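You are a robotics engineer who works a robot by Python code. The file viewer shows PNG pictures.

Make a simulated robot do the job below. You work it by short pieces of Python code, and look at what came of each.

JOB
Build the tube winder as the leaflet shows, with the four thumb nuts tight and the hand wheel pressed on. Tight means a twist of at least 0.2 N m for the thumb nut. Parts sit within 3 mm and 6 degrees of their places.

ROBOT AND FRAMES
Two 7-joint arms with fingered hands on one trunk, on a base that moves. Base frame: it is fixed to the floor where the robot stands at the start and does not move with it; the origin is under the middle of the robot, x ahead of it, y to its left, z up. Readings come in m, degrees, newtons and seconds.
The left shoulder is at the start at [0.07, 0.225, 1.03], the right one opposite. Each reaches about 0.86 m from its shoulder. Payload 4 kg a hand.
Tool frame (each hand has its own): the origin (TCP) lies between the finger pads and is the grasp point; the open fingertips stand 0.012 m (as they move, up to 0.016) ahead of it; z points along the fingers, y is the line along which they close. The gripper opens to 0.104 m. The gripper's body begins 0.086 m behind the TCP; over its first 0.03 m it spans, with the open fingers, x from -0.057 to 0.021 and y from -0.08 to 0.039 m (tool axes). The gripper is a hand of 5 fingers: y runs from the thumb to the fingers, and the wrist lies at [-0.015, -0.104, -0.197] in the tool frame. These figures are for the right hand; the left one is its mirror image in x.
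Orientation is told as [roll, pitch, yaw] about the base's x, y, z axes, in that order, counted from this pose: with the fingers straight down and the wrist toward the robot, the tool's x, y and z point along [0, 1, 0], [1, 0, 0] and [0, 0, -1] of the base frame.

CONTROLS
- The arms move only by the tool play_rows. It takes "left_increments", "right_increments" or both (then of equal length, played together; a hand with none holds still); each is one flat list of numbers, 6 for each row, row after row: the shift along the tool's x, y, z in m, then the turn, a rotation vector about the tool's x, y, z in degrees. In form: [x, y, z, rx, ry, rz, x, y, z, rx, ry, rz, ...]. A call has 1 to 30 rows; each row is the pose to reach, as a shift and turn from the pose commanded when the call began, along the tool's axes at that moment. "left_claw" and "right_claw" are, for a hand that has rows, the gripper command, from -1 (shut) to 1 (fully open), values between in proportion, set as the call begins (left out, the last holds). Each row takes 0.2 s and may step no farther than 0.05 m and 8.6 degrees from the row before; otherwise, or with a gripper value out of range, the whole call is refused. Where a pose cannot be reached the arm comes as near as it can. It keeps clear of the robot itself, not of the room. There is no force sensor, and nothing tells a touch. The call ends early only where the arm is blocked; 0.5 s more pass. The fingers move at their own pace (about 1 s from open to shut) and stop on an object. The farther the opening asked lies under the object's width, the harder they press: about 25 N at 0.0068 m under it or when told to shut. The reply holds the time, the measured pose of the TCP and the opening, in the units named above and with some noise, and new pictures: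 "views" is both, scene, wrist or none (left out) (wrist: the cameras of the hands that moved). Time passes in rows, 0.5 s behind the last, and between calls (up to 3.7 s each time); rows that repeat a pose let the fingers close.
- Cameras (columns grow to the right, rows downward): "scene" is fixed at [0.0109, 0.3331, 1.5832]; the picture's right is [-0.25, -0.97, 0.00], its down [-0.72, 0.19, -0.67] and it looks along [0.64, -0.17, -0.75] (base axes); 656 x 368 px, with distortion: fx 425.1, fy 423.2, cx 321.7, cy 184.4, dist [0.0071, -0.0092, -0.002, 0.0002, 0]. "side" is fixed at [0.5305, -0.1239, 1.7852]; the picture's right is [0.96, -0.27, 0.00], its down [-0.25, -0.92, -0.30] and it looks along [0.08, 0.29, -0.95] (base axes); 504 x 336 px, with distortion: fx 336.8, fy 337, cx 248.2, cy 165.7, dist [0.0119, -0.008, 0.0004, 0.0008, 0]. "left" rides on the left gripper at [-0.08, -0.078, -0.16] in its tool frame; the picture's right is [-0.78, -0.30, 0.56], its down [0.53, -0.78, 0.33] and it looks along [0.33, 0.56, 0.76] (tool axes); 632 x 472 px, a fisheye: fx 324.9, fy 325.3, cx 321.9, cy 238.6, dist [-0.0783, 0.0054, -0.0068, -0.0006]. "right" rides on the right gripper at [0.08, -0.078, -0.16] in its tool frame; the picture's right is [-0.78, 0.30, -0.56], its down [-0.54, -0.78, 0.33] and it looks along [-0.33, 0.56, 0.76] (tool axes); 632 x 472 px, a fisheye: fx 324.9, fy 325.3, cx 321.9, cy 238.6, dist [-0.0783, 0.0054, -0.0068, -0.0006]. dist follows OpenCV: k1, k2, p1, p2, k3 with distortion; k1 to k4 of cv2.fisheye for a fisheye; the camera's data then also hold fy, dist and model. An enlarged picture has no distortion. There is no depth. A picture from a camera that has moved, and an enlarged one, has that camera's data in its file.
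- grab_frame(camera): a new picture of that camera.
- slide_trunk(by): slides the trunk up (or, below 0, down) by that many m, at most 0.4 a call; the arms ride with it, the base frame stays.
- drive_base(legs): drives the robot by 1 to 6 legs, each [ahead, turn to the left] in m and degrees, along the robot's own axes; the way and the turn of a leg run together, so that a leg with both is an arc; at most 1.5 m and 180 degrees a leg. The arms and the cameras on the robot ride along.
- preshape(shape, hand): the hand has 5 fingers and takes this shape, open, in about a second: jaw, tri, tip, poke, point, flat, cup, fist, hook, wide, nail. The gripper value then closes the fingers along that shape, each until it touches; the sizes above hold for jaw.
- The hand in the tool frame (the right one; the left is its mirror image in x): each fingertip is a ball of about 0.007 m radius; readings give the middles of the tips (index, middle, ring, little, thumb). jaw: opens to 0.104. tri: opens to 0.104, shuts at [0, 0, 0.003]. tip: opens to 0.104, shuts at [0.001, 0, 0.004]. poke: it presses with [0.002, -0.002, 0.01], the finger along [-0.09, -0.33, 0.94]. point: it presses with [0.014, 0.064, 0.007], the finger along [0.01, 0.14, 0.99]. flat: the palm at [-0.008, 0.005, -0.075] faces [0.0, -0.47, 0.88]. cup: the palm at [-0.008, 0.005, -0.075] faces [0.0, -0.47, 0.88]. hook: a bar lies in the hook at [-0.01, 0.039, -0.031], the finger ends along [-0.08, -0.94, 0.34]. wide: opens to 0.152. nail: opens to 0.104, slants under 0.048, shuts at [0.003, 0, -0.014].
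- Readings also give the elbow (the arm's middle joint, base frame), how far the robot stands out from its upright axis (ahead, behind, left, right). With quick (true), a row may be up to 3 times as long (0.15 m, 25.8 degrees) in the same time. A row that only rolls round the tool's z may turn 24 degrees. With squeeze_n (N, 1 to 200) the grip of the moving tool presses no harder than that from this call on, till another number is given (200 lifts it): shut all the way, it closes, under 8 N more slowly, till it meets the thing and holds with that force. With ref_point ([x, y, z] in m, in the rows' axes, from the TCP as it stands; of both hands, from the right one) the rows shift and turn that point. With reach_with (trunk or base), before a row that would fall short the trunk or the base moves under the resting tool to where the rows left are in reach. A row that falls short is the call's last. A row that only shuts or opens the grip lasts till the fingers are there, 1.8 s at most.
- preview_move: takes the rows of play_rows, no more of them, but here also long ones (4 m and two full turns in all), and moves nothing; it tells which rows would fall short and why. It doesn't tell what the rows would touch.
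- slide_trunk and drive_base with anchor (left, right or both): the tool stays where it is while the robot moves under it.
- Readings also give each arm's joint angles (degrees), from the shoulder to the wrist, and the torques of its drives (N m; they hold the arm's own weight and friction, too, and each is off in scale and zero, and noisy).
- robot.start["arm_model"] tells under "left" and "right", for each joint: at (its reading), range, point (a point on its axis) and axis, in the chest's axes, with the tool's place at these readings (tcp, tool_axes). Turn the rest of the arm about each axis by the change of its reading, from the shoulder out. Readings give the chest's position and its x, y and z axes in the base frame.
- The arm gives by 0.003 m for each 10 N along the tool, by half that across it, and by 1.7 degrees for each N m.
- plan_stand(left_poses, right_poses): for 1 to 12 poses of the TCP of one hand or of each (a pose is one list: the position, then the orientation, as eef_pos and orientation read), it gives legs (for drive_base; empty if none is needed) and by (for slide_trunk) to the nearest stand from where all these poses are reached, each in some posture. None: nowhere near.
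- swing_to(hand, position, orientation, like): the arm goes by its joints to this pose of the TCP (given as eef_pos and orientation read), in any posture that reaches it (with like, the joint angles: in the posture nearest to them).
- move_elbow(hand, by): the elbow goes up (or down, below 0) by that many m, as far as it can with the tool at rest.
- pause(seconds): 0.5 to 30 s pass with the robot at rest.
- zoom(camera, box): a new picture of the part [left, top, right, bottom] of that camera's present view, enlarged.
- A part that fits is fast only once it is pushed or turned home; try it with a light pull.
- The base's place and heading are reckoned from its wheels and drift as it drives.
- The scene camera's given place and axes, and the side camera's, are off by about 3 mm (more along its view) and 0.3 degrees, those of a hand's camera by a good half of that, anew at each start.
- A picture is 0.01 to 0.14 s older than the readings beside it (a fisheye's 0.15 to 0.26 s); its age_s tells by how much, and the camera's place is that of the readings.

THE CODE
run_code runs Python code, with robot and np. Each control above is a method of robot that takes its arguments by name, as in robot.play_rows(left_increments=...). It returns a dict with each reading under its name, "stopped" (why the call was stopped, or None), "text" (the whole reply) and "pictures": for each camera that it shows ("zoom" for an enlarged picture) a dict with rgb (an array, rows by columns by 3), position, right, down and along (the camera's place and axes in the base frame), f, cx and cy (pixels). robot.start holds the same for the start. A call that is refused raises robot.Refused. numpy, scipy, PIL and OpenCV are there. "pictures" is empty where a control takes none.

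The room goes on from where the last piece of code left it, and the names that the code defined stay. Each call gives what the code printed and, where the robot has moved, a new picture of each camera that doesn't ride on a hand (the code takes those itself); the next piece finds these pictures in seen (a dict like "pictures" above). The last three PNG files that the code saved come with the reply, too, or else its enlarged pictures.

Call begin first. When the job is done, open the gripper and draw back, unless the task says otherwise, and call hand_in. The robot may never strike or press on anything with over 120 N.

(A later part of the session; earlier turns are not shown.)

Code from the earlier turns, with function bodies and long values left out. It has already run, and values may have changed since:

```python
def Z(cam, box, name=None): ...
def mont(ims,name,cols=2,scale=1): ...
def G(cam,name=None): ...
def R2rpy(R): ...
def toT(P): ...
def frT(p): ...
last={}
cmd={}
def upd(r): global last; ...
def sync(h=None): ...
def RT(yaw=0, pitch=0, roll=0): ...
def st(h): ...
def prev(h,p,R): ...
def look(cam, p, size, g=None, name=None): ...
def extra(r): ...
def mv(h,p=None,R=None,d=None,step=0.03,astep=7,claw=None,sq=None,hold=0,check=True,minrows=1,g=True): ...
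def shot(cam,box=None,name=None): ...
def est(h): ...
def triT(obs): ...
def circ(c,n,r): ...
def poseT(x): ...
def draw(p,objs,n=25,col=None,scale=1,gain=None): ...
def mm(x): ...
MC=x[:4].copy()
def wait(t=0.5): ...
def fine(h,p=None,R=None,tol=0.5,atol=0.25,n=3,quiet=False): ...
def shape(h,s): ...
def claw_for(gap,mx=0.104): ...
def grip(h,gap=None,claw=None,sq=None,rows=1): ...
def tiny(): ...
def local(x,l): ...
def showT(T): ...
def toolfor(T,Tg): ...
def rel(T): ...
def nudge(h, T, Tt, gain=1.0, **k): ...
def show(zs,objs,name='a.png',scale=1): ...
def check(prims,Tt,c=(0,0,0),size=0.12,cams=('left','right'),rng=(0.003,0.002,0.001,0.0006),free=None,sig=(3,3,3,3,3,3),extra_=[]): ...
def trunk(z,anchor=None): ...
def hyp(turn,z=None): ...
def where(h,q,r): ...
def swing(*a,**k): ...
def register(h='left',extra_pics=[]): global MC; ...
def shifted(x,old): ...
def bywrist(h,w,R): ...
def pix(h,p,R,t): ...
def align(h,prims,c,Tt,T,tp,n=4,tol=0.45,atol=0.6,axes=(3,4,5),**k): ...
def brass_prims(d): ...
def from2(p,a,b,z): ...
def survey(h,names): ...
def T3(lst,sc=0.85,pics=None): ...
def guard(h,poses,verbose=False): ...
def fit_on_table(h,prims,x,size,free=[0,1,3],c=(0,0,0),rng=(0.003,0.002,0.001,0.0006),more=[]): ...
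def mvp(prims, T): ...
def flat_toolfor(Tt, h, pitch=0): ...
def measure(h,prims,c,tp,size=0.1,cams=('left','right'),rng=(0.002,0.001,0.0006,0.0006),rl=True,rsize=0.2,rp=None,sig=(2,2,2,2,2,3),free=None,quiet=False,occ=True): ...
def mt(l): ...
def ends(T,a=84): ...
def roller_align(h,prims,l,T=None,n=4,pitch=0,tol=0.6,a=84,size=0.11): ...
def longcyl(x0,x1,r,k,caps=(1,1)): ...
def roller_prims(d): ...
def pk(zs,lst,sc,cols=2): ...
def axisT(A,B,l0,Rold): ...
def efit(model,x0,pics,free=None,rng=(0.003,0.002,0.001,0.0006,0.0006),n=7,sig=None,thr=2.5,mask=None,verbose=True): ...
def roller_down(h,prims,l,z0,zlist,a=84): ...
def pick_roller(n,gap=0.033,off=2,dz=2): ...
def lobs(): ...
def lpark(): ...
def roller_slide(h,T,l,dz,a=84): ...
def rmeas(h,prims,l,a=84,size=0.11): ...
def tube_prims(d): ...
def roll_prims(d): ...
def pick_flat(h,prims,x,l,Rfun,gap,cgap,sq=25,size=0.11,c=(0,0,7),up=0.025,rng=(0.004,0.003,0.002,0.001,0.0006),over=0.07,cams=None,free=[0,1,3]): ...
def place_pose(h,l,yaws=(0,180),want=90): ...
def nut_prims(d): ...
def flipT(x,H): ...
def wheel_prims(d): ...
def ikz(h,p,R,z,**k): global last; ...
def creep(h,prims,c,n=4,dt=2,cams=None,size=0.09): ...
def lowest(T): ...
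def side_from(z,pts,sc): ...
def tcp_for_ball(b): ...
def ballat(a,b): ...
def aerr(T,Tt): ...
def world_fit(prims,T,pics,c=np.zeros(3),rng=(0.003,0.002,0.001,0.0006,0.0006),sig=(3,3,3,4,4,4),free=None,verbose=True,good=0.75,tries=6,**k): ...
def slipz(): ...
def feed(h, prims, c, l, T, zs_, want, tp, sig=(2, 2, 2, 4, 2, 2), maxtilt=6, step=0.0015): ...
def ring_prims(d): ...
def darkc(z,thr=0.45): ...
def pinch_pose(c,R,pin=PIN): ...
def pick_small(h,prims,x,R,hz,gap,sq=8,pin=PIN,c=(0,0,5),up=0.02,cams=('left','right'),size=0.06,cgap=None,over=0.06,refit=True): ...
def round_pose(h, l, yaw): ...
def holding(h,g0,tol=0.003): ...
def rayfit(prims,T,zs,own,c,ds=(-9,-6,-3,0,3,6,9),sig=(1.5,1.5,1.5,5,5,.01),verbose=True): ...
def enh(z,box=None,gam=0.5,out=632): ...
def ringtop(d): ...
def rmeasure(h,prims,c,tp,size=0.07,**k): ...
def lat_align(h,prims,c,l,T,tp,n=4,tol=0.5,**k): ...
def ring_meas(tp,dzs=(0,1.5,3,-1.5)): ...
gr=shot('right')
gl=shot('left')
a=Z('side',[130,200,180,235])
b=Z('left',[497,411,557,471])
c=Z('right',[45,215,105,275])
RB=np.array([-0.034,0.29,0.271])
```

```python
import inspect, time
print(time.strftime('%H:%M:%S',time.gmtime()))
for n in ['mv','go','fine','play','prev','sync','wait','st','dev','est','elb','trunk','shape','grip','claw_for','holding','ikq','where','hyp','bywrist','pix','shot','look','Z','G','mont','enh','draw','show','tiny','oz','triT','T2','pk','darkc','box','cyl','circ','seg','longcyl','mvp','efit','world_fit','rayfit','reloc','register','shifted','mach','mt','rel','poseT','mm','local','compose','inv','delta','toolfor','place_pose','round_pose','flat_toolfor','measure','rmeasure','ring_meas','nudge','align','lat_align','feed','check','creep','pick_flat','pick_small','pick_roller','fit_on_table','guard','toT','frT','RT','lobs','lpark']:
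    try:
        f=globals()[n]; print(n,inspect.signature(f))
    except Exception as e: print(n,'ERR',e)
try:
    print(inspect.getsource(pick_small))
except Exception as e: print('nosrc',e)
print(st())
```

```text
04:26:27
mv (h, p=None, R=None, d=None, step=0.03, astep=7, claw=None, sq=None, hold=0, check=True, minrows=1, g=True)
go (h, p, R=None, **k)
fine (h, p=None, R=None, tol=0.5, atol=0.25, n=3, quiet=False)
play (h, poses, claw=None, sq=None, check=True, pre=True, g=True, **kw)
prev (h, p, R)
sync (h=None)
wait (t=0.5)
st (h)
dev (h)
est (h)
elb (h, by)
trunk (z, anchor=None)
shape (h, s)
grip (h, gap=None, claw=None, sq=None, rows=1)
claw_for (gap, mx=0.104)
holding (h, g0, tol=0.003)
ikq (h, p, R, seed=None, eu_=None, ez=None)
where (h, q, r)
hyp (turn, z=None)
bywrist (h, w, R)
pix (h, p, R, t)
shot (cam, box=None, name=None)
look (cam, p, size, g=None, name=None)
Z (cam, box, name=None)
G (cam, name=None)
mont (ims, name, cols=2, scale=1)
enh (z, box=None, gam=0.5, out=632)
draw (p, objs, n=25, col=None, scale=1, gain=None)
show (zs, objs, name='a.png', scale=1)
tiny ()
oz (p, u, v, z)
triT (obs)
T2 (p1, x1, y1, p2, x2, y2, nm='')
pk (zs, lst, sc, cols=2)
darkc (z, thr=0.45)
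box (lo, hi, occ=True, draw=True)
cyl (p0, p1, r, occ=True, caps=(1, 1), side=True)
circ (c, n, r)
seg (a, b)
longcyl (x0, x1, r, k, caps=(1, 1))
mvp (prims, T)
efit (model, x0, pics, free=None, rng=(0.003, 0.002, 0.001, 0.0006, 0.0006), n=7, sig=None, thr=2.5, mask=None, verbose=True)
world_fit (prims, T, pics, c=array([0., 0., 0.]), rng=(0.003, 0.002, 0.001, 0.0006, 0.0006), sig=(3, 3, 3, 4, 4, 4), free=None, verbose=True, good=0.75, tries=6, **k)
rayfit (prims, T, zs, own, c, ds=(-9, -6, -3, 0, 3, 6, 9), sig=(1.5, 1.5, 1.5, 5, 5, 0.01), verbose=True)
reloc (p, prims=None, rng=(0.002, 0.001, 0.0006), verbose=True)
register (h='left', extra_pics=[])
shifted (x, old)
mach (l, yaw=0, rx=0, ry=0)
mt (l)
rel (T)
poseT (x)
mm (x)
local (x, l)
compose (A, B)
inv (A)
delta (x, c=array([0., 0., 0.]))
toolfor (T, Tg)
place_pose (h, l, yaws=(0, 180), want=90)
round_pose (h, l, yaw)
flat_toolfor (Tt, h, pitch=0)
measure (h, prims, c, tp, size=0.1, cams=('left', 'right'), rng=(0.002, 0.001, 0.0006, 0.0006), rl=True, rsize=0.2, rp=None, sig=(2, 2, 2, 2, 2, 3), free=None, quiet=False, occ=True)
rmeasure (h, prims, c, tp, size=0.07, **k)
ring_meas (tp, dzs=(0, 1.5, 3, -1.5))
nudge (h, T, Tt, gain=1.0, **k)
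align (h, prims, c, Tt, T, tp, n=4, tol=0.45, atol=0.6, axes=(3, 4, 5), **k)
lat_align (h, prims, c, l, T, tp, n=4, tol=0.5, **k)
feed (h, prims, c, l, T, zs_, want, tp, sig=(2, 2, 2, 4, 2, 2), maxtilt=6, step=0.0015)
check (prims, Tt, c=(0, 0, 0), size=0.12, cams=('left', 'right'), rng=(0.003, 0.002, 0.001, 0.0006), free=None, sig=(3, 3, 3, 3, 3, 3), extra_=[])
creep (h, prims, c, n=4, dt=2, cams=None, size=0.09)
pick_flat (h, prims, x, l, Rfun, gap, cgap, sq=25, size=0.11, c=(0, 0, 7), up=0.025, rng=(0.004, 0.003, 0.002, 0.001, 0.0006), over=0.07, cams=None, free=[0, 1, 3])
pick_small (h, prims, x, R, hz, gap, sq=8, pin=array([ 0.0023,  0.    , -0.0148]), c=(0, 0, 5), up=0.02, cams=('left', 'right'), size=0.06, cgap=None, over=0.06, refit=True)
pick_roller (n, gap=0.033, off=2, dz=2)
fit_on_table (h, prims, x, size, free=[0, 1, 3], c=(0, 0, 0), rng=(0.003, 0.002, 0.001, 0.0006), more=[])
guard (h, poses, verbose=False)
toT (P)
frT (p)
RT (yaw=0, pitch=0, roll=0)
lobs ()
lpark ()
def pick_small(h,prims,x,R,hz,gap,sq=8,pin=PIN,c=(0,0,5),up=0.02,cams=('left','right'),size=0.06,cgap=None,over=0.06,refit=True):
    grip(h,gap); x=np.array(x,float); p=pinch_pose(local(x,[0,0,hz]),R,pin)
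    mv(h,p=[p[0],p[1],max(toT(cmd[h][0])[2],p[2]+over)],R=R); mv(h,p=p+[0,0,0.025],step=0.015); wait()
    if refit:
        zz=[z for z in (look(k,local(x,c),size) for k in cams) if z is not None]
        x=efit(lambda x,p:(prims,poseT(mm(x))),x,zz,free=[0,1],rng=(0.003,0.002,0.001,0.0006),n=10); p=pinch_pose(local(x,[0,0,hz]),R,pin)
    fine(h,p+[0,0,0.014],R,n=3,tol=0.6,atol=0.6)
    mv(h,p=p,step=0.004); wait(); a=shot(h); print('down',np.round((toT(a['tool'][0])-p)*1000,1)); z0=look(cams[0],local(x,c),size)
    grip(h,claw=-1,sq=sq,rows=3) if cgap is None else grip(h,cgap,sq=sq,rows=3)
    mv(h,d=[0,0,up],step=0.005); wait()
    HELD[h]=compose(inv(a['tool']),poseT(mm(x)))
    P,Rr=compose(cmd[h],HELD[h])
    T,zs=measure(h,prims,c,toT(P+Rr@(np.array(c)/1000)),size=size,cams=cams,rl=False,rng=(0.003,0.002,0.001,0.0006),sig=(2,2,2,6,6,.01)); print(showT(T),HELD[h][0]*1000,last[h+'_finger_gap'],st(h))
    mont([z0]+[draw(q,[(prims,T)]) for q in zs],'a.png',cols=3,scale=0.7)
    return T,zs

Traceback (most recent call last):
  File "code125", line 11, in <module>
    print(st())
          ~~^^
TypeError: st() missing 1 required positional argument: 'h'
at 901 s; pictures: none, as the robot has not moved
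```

```python
print(st('left')); print(st('right'))
print({k:v for k,v in last.items() if k not in('text','pictures')})
a=G('scene','s1.png'); b=G('side','s2.png'); mont([G('left'),G('right')],'s3.png')
```

```text
l T=[0.0489 0.4591 0.9009] o=[  0.  -11.9 -40.3] dev=[-1.1 -0.9  0.9] [-0.1  0.1 -0.3] gap=0.0204 q=[31.2, 47.7, -91.6, 136.8, -12.4, -61.2, 63.5] elb=[-0.36  0.36  1.1 ]
r T=[0.2697 0.4704 0.911 ] o=[ 0.1  0.1 39.9] dev=[-0.3  0.4  1. ] [-0.1  0.  -0.1] gap=0.0 q=[-20.7, 36.3, -10.6, 138.6, 34.5, -69.0, -7.2] elb=[0.5  0.14 1.04]
{'stopped': None, 'time': 900.8, 'left_eef_pos': [0.3632, 0.285, 0.9009], 'left_orientation': [0.0, -11.9, 3.9], 'left_finger_gap': 0.0204, 'left_shape': 'jaw', 'left_fingertips': [[-0.0062, 0.0169, 0.0033], [0.0105, 0.0171, 0.0032], [0.0268, 0.0186, -0.0004], [0.0431, 0.0191, -0.012], [0.0, -0.0188, 0.0028]], 'left_joint angles': [31.2, 47.7, -91.6, 136.8, -12.4, -61.2, 63.5], 'left_joint torques': [6.84, 3.45, 2.86, 6.57, -0.75, 0.46, 0.02], 'left_elbow': [0.0049, 0.5106, 1.0952], 'right_eef_pos': [0.5252, 0.1346, 0.911], 'right_orientation': [0.1, 0.1, 84.1], 'right_finger_gap': 0.0, 'right_shape': 'nail', 'right_fingertips': [[0.0042, 0.0033, -0.0139], [-0.0091, -0.0012, -0.059], [-0.0254, -0.0041, -0.0659], [-0.0375, -0.0061, -0.0716], [0.0025, -0.0068, -0.0152]], 'right_joint angles': [-20.7, 36.3, -10.6, 138.6, 34.5, -69.0, -7.2], 'right_joint torques': [1.56, 5.68, 2.49, 5.75, 0.12, 0.62, 0.01], 'right_elbow': [0.4533, -0.2622, 1.0434], 'trunk travel left (down, up)': [-0.794, 0.146], 'robot x, y, heading': [0.1745, 0.048, 42.8], 'stands out': [0.377, 0.27, 0.52, 0.493], 'chest position': [0.1726, 0.046, 1.2995], 'chest axes': [[0.7333, 0.6799, 0.0], [-0.6799, 0.7333, 0.0], [0.0, 0.0, 1.0]]}
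at 901 s; pictures: s1.png, s2.png, s3.png
```

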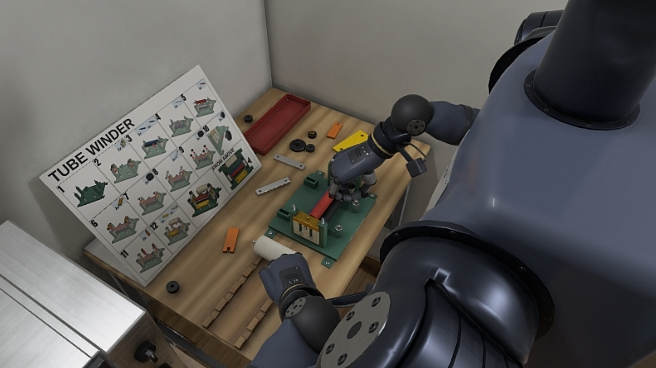

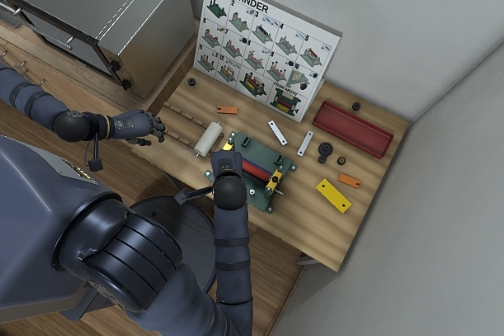

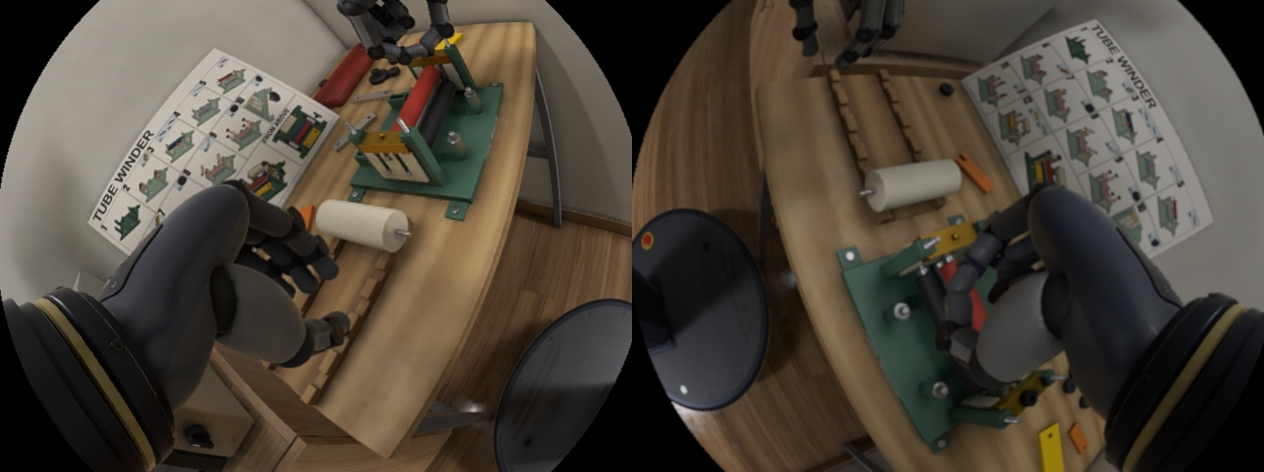

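```python
ODO_C=list(last['robot x, y, heading']); MC_C=MC.copy()
upd(robot.drive_base(legs=[[-0.15,0]])); print(last['stopped'],extra(last),last['robot x, y, heading'])
sync(); print(st('left')); print(st('right')); print(toT(last['chest position']))
mont([shot('left'),shot('right')],'a.png')
```

```text
None [] [0.0621, -0.0553, 42.7]
l T=[0.0465 0.3117 0.8997] o=[ -0.1 -12.  -40.2] dev=[0. 0. 0.] [0. 0. 0.] gap=0.0204 q=[31.2, 47.7, -91.6, 136.8, -12.4, -61.2, 63.5] elb=[-0.36  0.21  1.1 ]
r T=[0.2666 0.3219 0.9093] o=[ 0.1  0.2 39.8] dev=[0. 0. 0.] [0. 0. 0.] gap=0.0 q=[-20.7, 36.3, -10.6, 138.6, 34.5, -69.0, -7.2] elb=[ 0.5  -0.01  1.04]
[0.0834 0.009  1.2983]
at 903 s; pictures: scene, side, a.png
```

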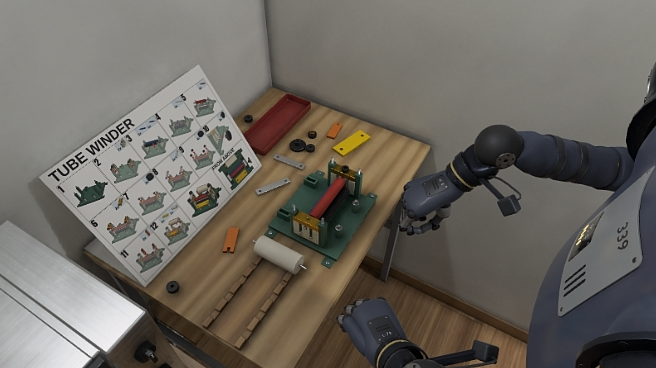

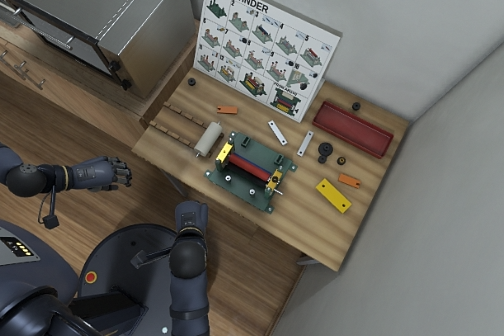

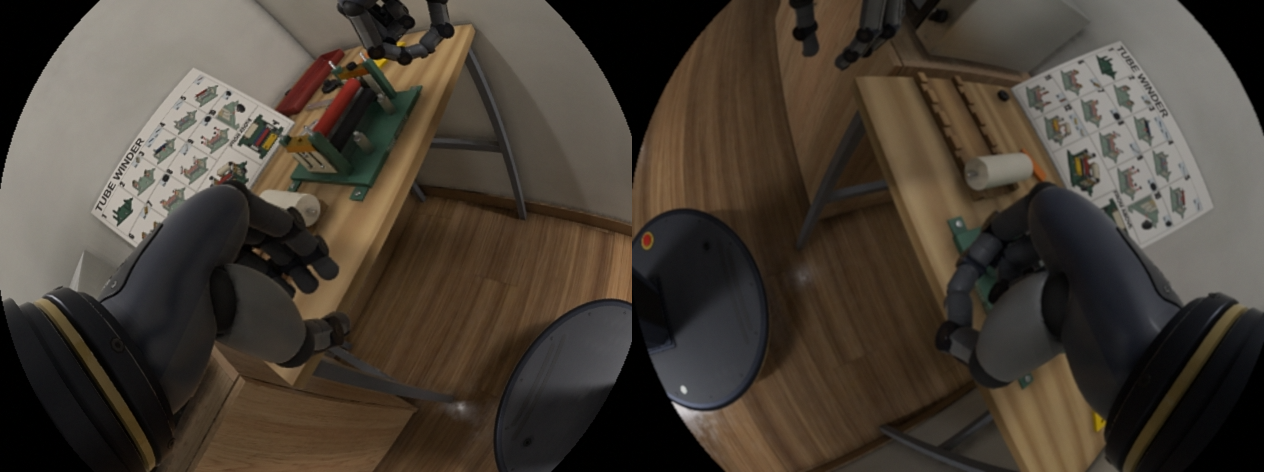

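```python
trunk(1.0); print(st('left')); print(st('right'))
RB=np.array([-0.037,0.141,0.272])
zl=look('left',RB,0.1); zr=look('right',RB,0.1)
mont([enh(zl),enh(zr),shot('left'),shot('right')],'a.png')
```

```text
trunk 1.0004 [] None
l T=[0.046  0.3112 0.6018] o=[  0.2 -11.8 -40.2] dev=[0. 0. 0.] [0. 0. 0.] gap=0.0204 q=[31.2, 47.7, -91.5, 136.9, -12.3, -61.3, 63.4] elb=[-0.37  0.21  0.8 ]
r T=[0.2669 0.3212 0.6125] o=[ 0.1  0.1 39.8] dev=[0. 0. 0.] [0. 0. 0.] gap=0.0 q=[-20.6, 36.4, -10.6, 138.6, 34.6, -69.1, -7.2] elb=[ 0.5  -0.01  0.74]
at 907 s; pictures: scene, side, a.png
```

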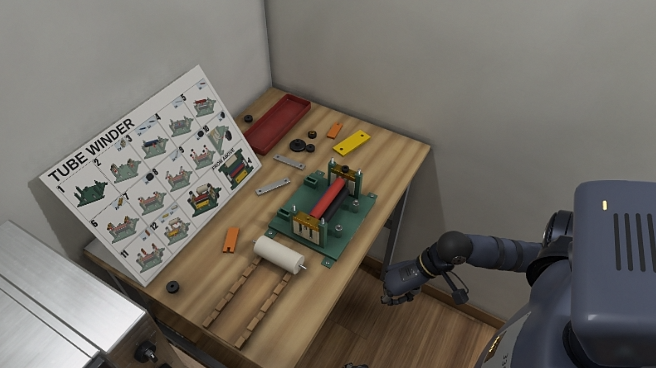

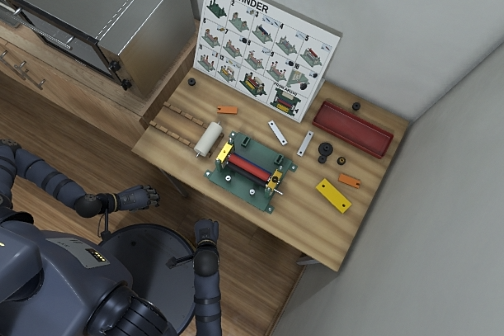

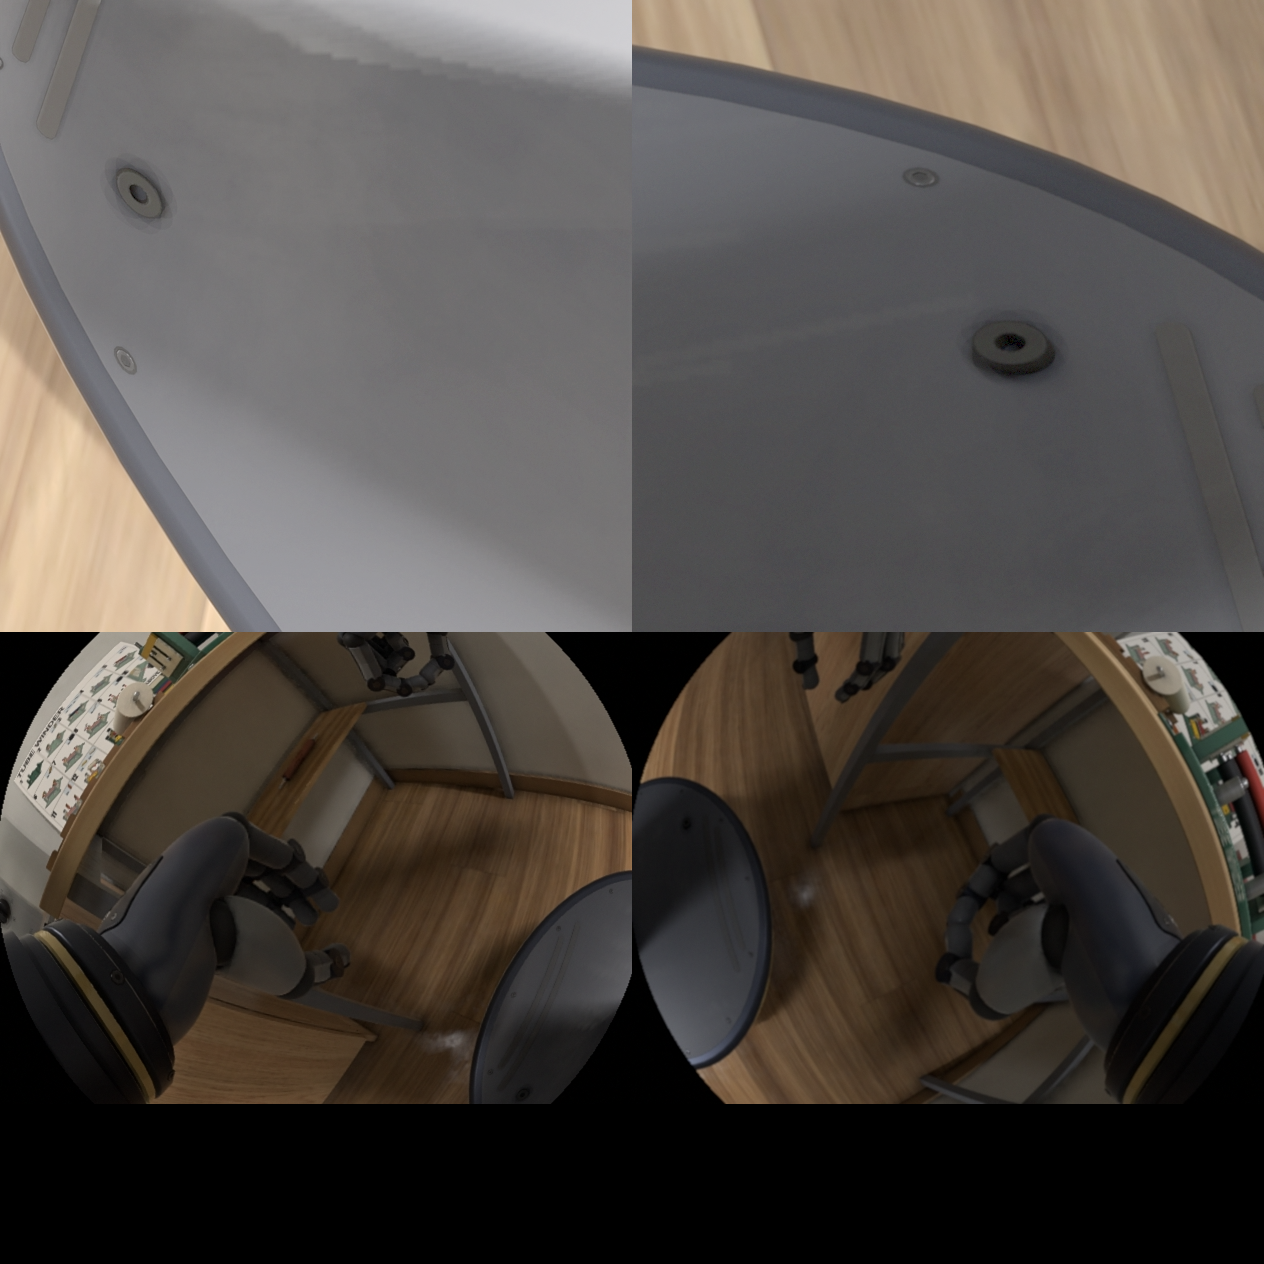

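```python
print(triT([(zl,139,194),(zr,378,342)]), triT([(zl,125,360),(zr,288,177)]))
X,_=triT([(zl,139,194),(zr,378,342)]); RB=X
for yaw in(-135,-110,-90,-60,-30,0):
    t=prev('left',RB+[0,0,-0.006],RT(yaw)); print(yaw,t[:330])
tiny()
```

```text
(array([-0.0412,  0.1383,  0.2663]), [0.4, 0.4]) (array([-0.116 ,  0.1285,  0.2577]), [0.2, 0.2])
-135 left hand would fall short: row 1 (row 1: the arm would meet the robot's body; short by 0.02 m and 5.0 degrees; no clear posture reaches the last pose from here; it does with the base -0.2 m ahead and 0.0 to the left and the trunk moved by -0.15; with reach_with the robot looks for a place from which the rows are in reach)
left 
-110 left hand would fall short: row 1 (row 1: the arm would meet the robot's body; short by 0.021 m and 4.0 degrees; no clear posture reaches the last pose from here; it does with the base -0.2 m ahead and 0.0 to the left and the trunk moved by -0.15; with reach_with the robot looks for a place from which the rows are in reach)
left
-90 left hand would fall short: row 1 (row 1: the arm would meet the robot's body; short by 0.022 m and 3.0 degrees; no clear posture reaches the last pose from here; it does with the base -0.2 m ahead and 0.0 to the left and the trunk moved by -0.15; with reach_with the robot looks for a place from which the rows are in reach)
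left
-60 left hand would fall short: row 1 (row 1: the arm would meet the robot's body; short by 0.022 m and 1.0 degrees; no clear posture reaches the last pose from here; it does with the base -0.2 m ahead and 0.0 to the left; with reach_with the robot looks for a place from which the rows are in reach)
left fingertips at the last pose,
-30 left hand would fall short: row 1 (row 1: the arm would meet the robot's body; short by 0.022 m and 1.0 degrees; no clear posture reaches the last pose from here; it does with the base -0.2 m ahead and 0.0 to the left; with reach_with the robot looks for a place from which the rows are in reach)
left fingertips at the last pose,
0 left hand would fall short: row 1 (row 1: the arm would meet the robot's body; short by 0.022 m and 2.0 degrees; no clear posture reaches the last pose from here; it does with the base -0.2 m ahead and 0.0 to the left; with reach_with the robot looks for a place from which the rows are in reach)
left fingertips at the last pose,
at 907 s; pictures: scene, side, a.png
```

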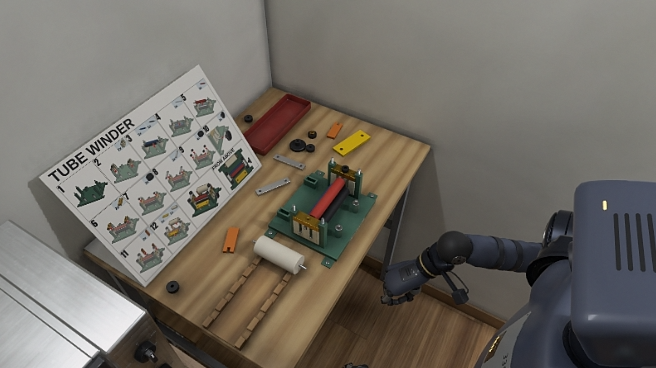

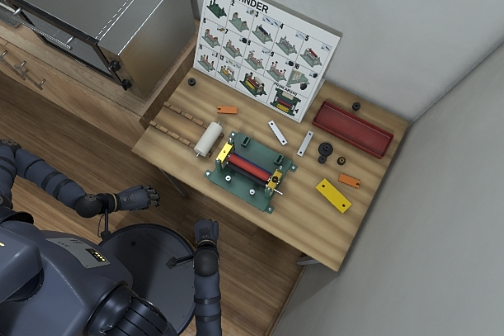

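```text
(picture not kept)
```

```python
print(prev('left',RB+[0,0,-0.006],RT(-60)))
mv('left',p=[-0.02,0.24,0.45],R=RT(-60),g=False); print(st('left'))
mv('left',p=RB+[0,0,0.08],g=False); print(st('left'))
def lowest(h,p,R,z0=0.24,z1=0.31):
    for i in range(7):
        z=(z0+z1)/2; t=prev(h,[p[0],p[1],z],R)
        if t.startswith('every row is in reach'): z1=z
        else: z0=z
    return z1
for s,c in [('jaw',None),('nail',1),('nail',claw_for(0.028)),('tip',claw_for(0.028)),('wide',1)]:
    if s!=last['left_shape']: shape('left',s)
    if c is not None: grip('left',claw=c)
    print(s,c,lowest('left',RB,RT(-60)))
mont([shot('left'),shot('right')],'a.png')
```

```text
left hand would fall short: row 1 (row 1: the arm would meet the robot's body; short by 0.022 m and 1.0 degrees; no clear posture reaches the last pose from here; it does with the base -0.2 m ahead and 0.0 to the left; with reach_with the robot looks for a place from which the rows are in reach)
left fingertips at the last pose, as now bent (base frame): [[0.086, 0.115, 0.256], [0.09, 0.131, 0.256], [0.096, 0.147, 0.26], [0.101, 0.162, 0.272], [0.054, 0.13, 0.257]]
l T=[-0.0197  0.2422  0.4494] o=[  0.1  -0.3 -59.9] dev=[ 0.3  2.2 -0.6] [ 0.2 -0.2  0.1] gap=0.0204 q=[30.4, 51.6, -104.4, 116.1, -12.4, -33.8, 54.3] elb=[-0.39  0.2   0.8 ]
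l T=[-0.0393  0.1371  0.3478] o=[ -0.1  -0.1 -60.3] dev=[ 1.9 -1.2  1.5] [-0.  -0.1 -0.3] gap=0.0204 q=[4.2, 46.0, -93.4, 96.6, -45.6, -25.6, 71.5] elb=[-0.36  0.11  0.76]
jaw None 0.27390625
nail 0.0912 [[-0.0004, 0.0576, 0.0027], [0.0088, -0.0041, -0.0443], [0.0251, -0.0072, -0.0534], [0.0356, -0.009, -0.0582], [-0.0001, -0.0583, 0.0027]] []
gap 0.0912 [[-0.0004, 0.0576, 0.0027], [0.0088, -0.0039, -0.0479], [0.0249, -0.0066, -0.0545], [0.0366, -0.0076, -0.0612], [-0.0006, -0.0609, 0.001]]
nail 1 0.270078125
gap 0.0281 [[-0.0018, 0.0211, -0.0142], [0.0088, -0.0039, -0.0479], [0.0249, -0.0066, -0.0545], [0.036, -0.0079, -0.0623], [-0.0016, -0.0219, -0.0152]]
nail -0.46153846153846145 0.253125
tip 0.1 [[0.0, 0.0552, 0.0023], [0.0088, -0.0039, -0.0479], [0.0249, -0.0066, -0.0545], [0.036, -0.0079, -0.0623], [-0.0013, -0.0599, 0.002]] []
gap 0.0278 [[-0.0003, 0.0196, 0.0038], [0.0088, -0.0039, -0.0479], [0.0249, -0.0066, -0.0545], [0.0373, -0.0084, -0.062], [0.0002, -0.022, 0.0032]]
tip -0.46153846153846145 0.27390625
wide 0.1475 [[-0.0049, 0.0817, -0.0141], [0.0117, 0.0815, -0.0118], [0.0286, 0.0754, -0.0123], [0.0472, 0.0685, -0.0277], [0.0012, -0.0822, -0.0117]] []
gap 0.1517 [[-0.0054, 0.0815, -0.0151], [0.0105, 0.0829, -0.0132], [0.0279, 0.0839, -0.0172], [0.0464, 0.0768, -0.0376], [-0.001, -0.083, -0.0153]]
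wide 1 0.25421875
at 919 s; pictures: scene, side, a.png
```

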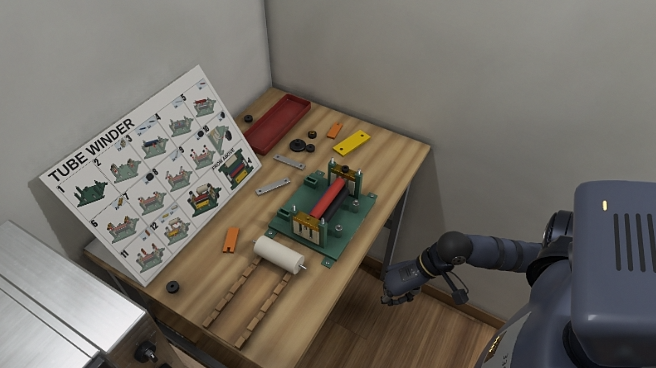

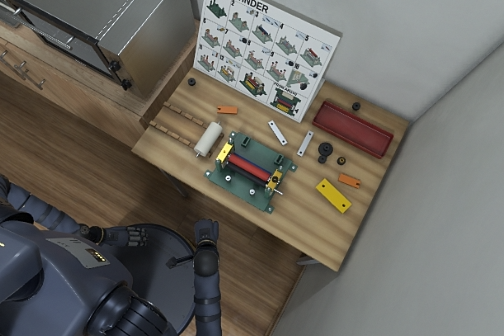

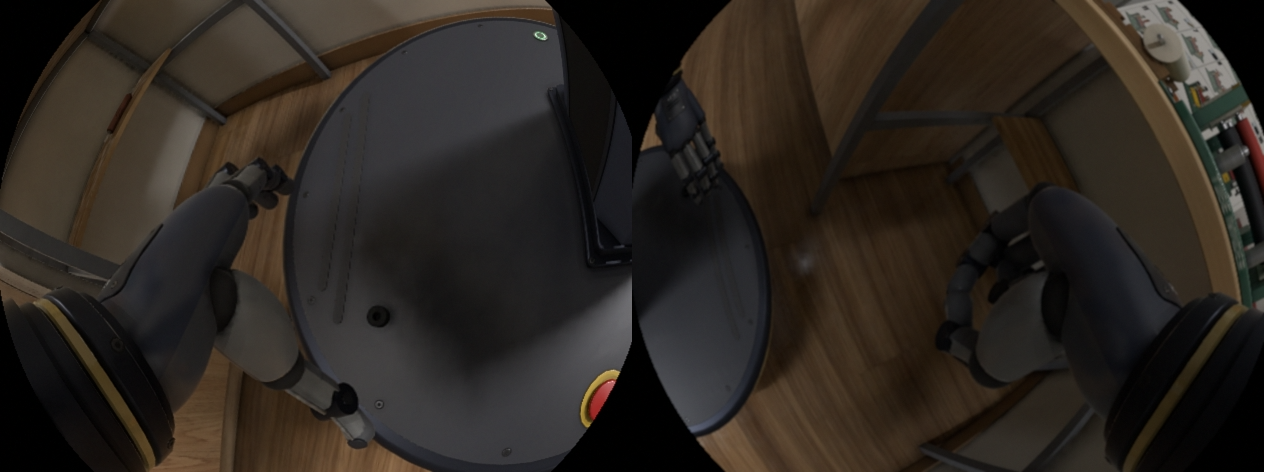

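```python
shape('left','nail'); grip('left',0.028)
mv('right',p=[0.24,0.30,0.42],R=RT(85,0),g=False); print(st('right'))
mv('left',p=RB+[0,0,0.03],g=False); wait()
zl=look('left',RB,0.06); zr=look('right',RB,0.06)
xb=np.r_[RB[:2]*1000,257.8,0]
PFT=[circ([0,0,0.0085],[0,0,1],0.0089),circ([0,0,0.0085],[0,0,1],0.00345)]
xb=efit(lambda x,p:(PFT,poseT(mm(x))),xb,[zl,zr],free=[0,1,2],rng=(0.003,0.002,0.001,0.0006),n=20,thr=1.0)
mont([draw(z,[(PFT,poseT(mm(xb)))],gain=3) for z in (zl,zr)]+[shot('left'),shot('right')],'a.png')
```

```text
nail 0.0933 [[-0.0014, 0.0601, 0.0017], [0.0085, -0.0017, -0.0435], [0.0251, -0.0058, -0.0493], [0.0369, -0.0079, -0.0556], [-0.0006, -0.0601, 0.0007]] []
gap 0.0281 [[-0.0032, 0.0204, -0.0138], [0.0089, -0.0043, -0.0467], [0.0249, -0.007, -0.0546], [0.0363, -0.0077, -0.0603], [-0.0021, -0.0218, -0.0144]]
r T=[0.2394 0.2994 0.4208] o=[-0.1  0.  85.2] dev=[-0.6 -0.6  0.8] [ 0.1 -0.   0.2] gap=0.0 q=[-4.3, 37.8, -37.4, 98.4, 63.4, -51.9, -67.8] elb=[0.5  0.06 0.73]
fit [-39.43 138.91 260.12   0.  ] n 236 inl 0.87
at 928 s; pictures: scene, side, a.png
```

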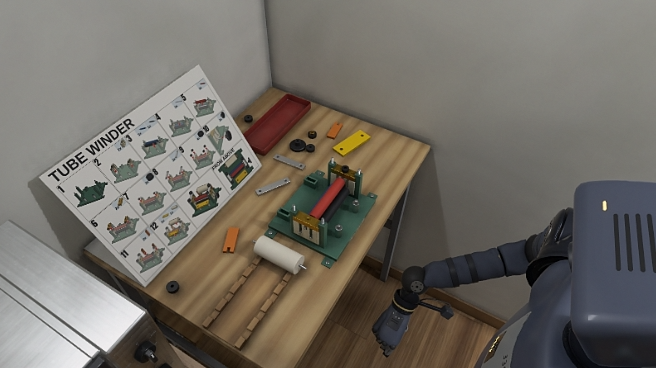

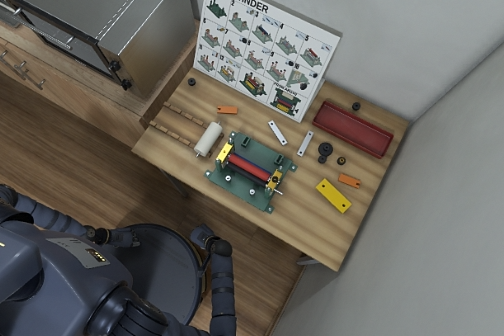

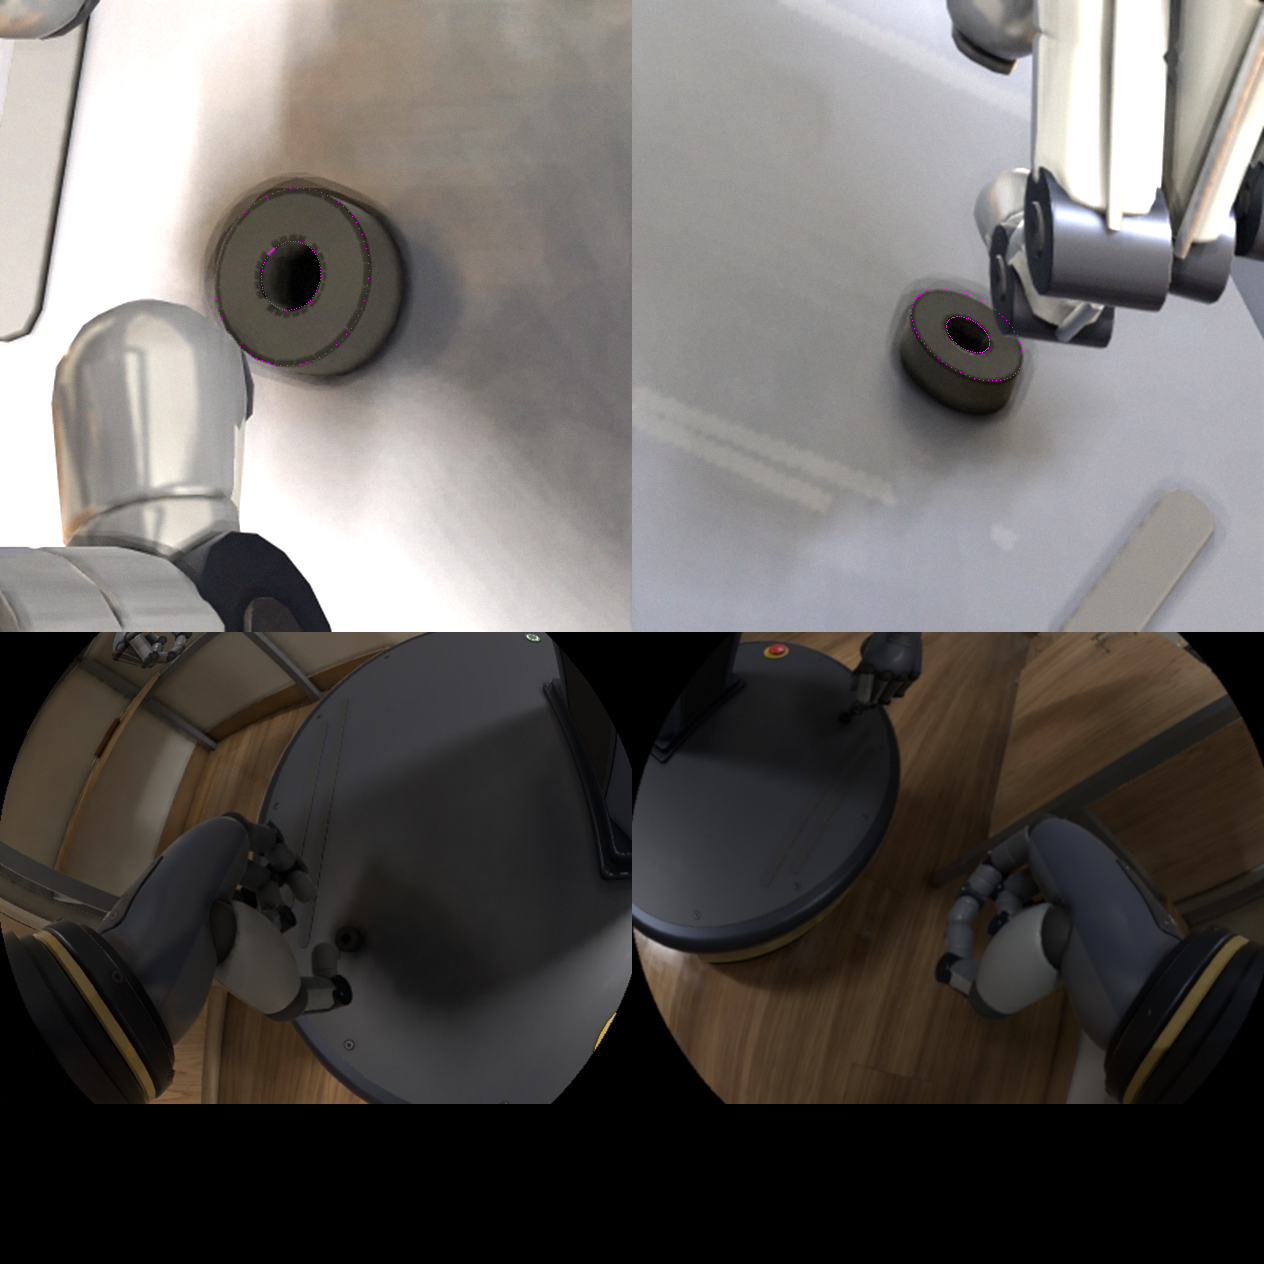

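```python
PINL=np.array([-0.0024,-0.0005,-0.0146]); R=RT(-60)
p=pinch_pose(local(xb,[0,0,8.7]),R,PINL); print(p)
fine('left',p+[0,0,0.014],R,n=3,tol=0.5,atol=0.5)
mv('left',p=p+[0,0,0.002],step=0.003,g=False); wait(); print(np.round((toT(est('left')[0])-p)*1000,1),last['left_fingertips'])
mv('left',p=p,step=0.002,g=False); wait(); print(np.round((toT(est('left')[0])-p)*1000,1),last['left_fingertips'])
zl=look('left',RB,0.06); zr=look('right',RB,0.06)
mont([draw(z,[(PFT,poseT(mm(xb)))],gain=2.5) for z in (zl,zr)],'a.png')
```

```text
[-0.0402  0.1412  0.2542]
fine l [-0.0402  0.1412  0.2682] [ 0.1 -0.8  1. ] [ 0.02 -0.1  -0.33]
[-0.2  0.6  3.7] [[-0.0027, 0.0206, -0.0144], [0.0089, -0.0043, -0.0467], [0.0249, -0.007, -0.0546], [0.0363, -0.0077, -0.0603], [-0.0021, -0.0218, -0.0144]]
[-0.3  0.6  3.7] [[-0.0027, 0.0206, -0.0144], [0.0089, -0.0043, -0.0467], [0.0249, -0.007, -0.0546], [0.0363, -0.0077, -0.0603], [-0.0021, -0.0218, -0.0144]]
at 934 s; pictures: scene, side, a.png
```

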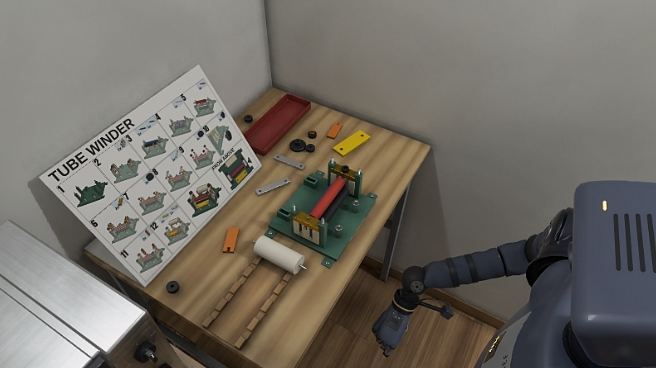

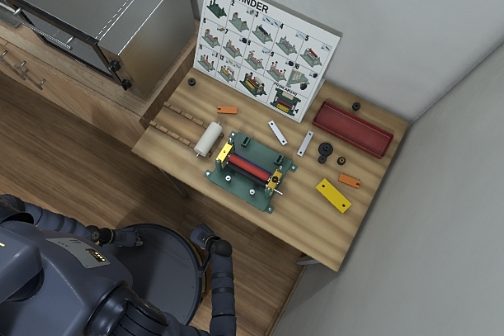

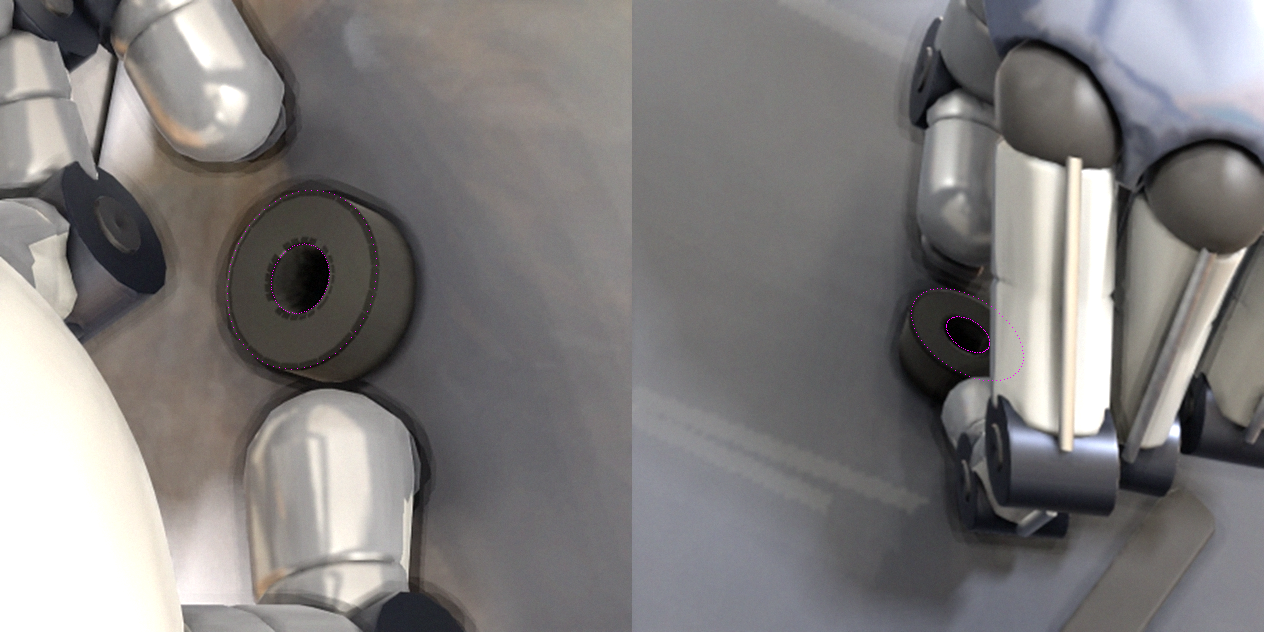

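```python
print(last['text'][:1500])
sync('left'); print(st('left'))
for dz in(0.001,0.002,0.003,0.004,0.005,0.006,0.008):
    print(dz,prev('left',toT(cmd['left'][0])-[0,0,dz],cmd['left'][1])[:200])
tiny()
```

```text
time: 933.9
left_eef_pos: [0.0731, 0.1282, 0.2581]
left_orientation: [0.0, -0.1, -16.2]
left_finger_gap: 0.0284
left_shape: nail
left_fingertips: [[-0.0027, 0.0206, -0.0144], [0.0089, -0.0043, -0.0467], [0.0249, -0.007, -0.0546], [0.0363, -0.0077, -0.0603], [-0.0021, -0.0218, -0.0144]]
left_joint angles: [-4.9, 33.5, -77.8, 70.7, -79.7, -11.1, 97.7]
left_joint torques: [0.24, 3.85, -0.06, 4.53, -0.09, 0.01, -0.04]
left_elbow: [-0.1677, 0.2654, 0.7171]
right_eef_pos: [0.3817, 0.037, 0.421]
right_orientation: [-0.1, 0.1, 129.3]
right_finger_gap: 0.0
right_shape: nail
right_fingertips: [[0.0042, 0.0033, -0.0139], [-0.0091, -0.0012, -0.059], [-0.0254, -0.0041, -0.0659], [-0.0375, -0.0061, -0.0716], [0.0025, -0.0068, -0.0152]]
right_joint angles: [-4.4, 37.9, -37.4, 98.4, 63.4, -51.9, -67.7]
right_joint torques: [4.23, 5.37, 2.89, 5.41, 0.57, 0.13, 0.04]
right_elbow: [0.3935, -0.318, 0.7338]
trunk travel left (down, up): [-0.495, 0.445]
robot x, y, heading: [0.0621, -0.0553, 42.7]
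stands out: [0.359, 0.27, 0.465, 0.499]
chest position: [0.0651, -0.0527, 0.999]
chest axes: [[0.7345, 0.6786, -0.0001], [-0.6786, 0.7345, 0.0], [0.0, 0.0, 1.0]]
l T=[-0.041   0.1419  0.2581] o=[  0.   -0.1 -60.4] dev=[0. 0. 0.] [0. 0. 0.] gap=0.0284 q=[-4.9, 33.5, -77.8, 70.7, -79.7, -11.1, 97.7] elb=[-0.31  0.06  0.72]
0.001 every row is in reach
left fingertips at the last pose, as now bent (base frame): [[0.093, 0.12, 0.271], [0.072, 0.138, 0.304], [0.073, 0.154, 0.312], [0.075, 0.165, 0.318], [0.051, 0.132, 0.272]]
0.002 every row is in reach
left fingertips at the last pose, as now bent (base frame): [[0.093, 0.12, 0.27], [0.072, 0.138, 0.303], [0.073, 0.154, 0.311], [0.075, 0.165, 0.317], [0.051, 0.132, 0.271]]
0.003 every row is in reach
left fingertips at the last pose, as now bent (base frame): [[0.093, 0.12, 0.269], [0.072, 0.138, 0.302], [0.073, 0.154, 0.31], [0.075, 0.165, 0.316], [0.051, 0.132, 0.27]]
0.004 left hand would fall short: row 1 (row 1: the arm would meet the robot's body; short by 0.004 m and 0.0 degrees; no clear posture reaches the last pose from here; it does with the base -0.2 m ahead an
0.005 left hand would fall short: row 1 (row 1: the arm would meet the robot's body; short by 0.005 m and 0.0 degrees; no clear posture reaches the last pose from here; it does with the base -0.2 m ahead an
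0.006 left hand would fall short: row 1 (row 1: the arm would meet the robot's body; short by 0.006 m and 0.0 degrees; no clear posture reaches the last pose from here; it does with the base -0.2 m ahead an
0.008 left hand would fall short: row 1 (row 1: the arm would meet the robot's body; short by 0.008 m and 0.0 degrees; no clear posture reaches the last pose from here; it does with the base -0.2 m ahead an
at 935 s; pictures: scene, side, a.png
```

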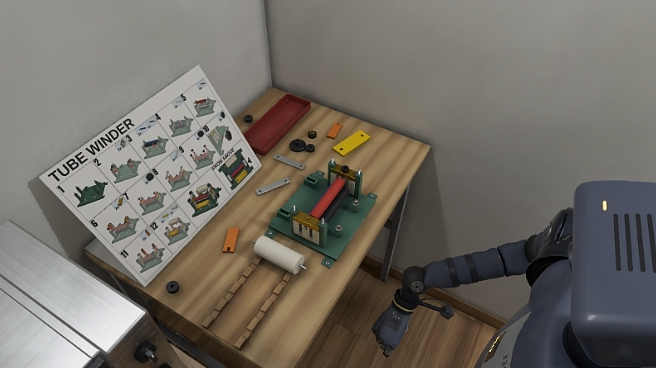

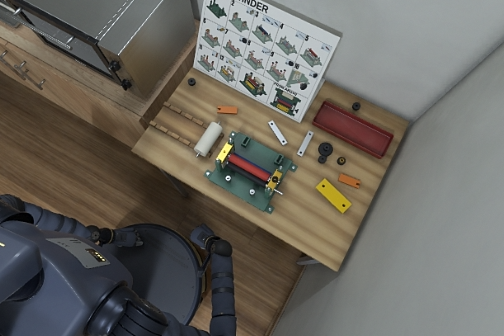

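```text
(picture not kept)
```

```python
a=shot('left'); grip('left',claw=-1,sq=5,rows=4); wait(); print(st('left'))
z1=look('left',RB,0.06); z2=look('right',RB,0.05)
mv('left',d=[0,0,0.006],step=0.002,g=False); wait(); print(last['left_finger_gap'],last['left_fingertips'])
z3=look('left',RB,0.06); z4=look('right',RB,0.05)
mont([draw(z,[(PFT,poseT(mm(xb)))],gain=2.5) for z in (z1,z2,z3,z4)],'a.png')
```

```text
gap 0.0114 [[-0.0024, 0.0126, -0.0133], [0.0088, -0.0043, -0.0553], [0.0257, -0.0072, -0.062], [0.0359, -0.0068, -0.0681], [-0.0027, -0.0151, -0.0153]]
l T=[-0.0413  0.1423  0.257 ] o=[  0.   -0.1 -60.4] dev=[-0.3  0.4 -1.1] [0. 0. 0.] gap=0.0114 q=[-4.9, 33.6, -77.8, 70.8, -79.8, -11.0, 97.8] elb=[-0.31  0.07  0.72]
0.0109 [[-0.0024, 0.0126, -0.0133], [0.0093, -0.0033, -0.0567], [0.025, -0.0058, -0.0641], [0.0365, -0.005, -0.0688], [-0.0027, -0.0151, -0.0153]]
at 938 s; pictures: scene, side, a.png
```

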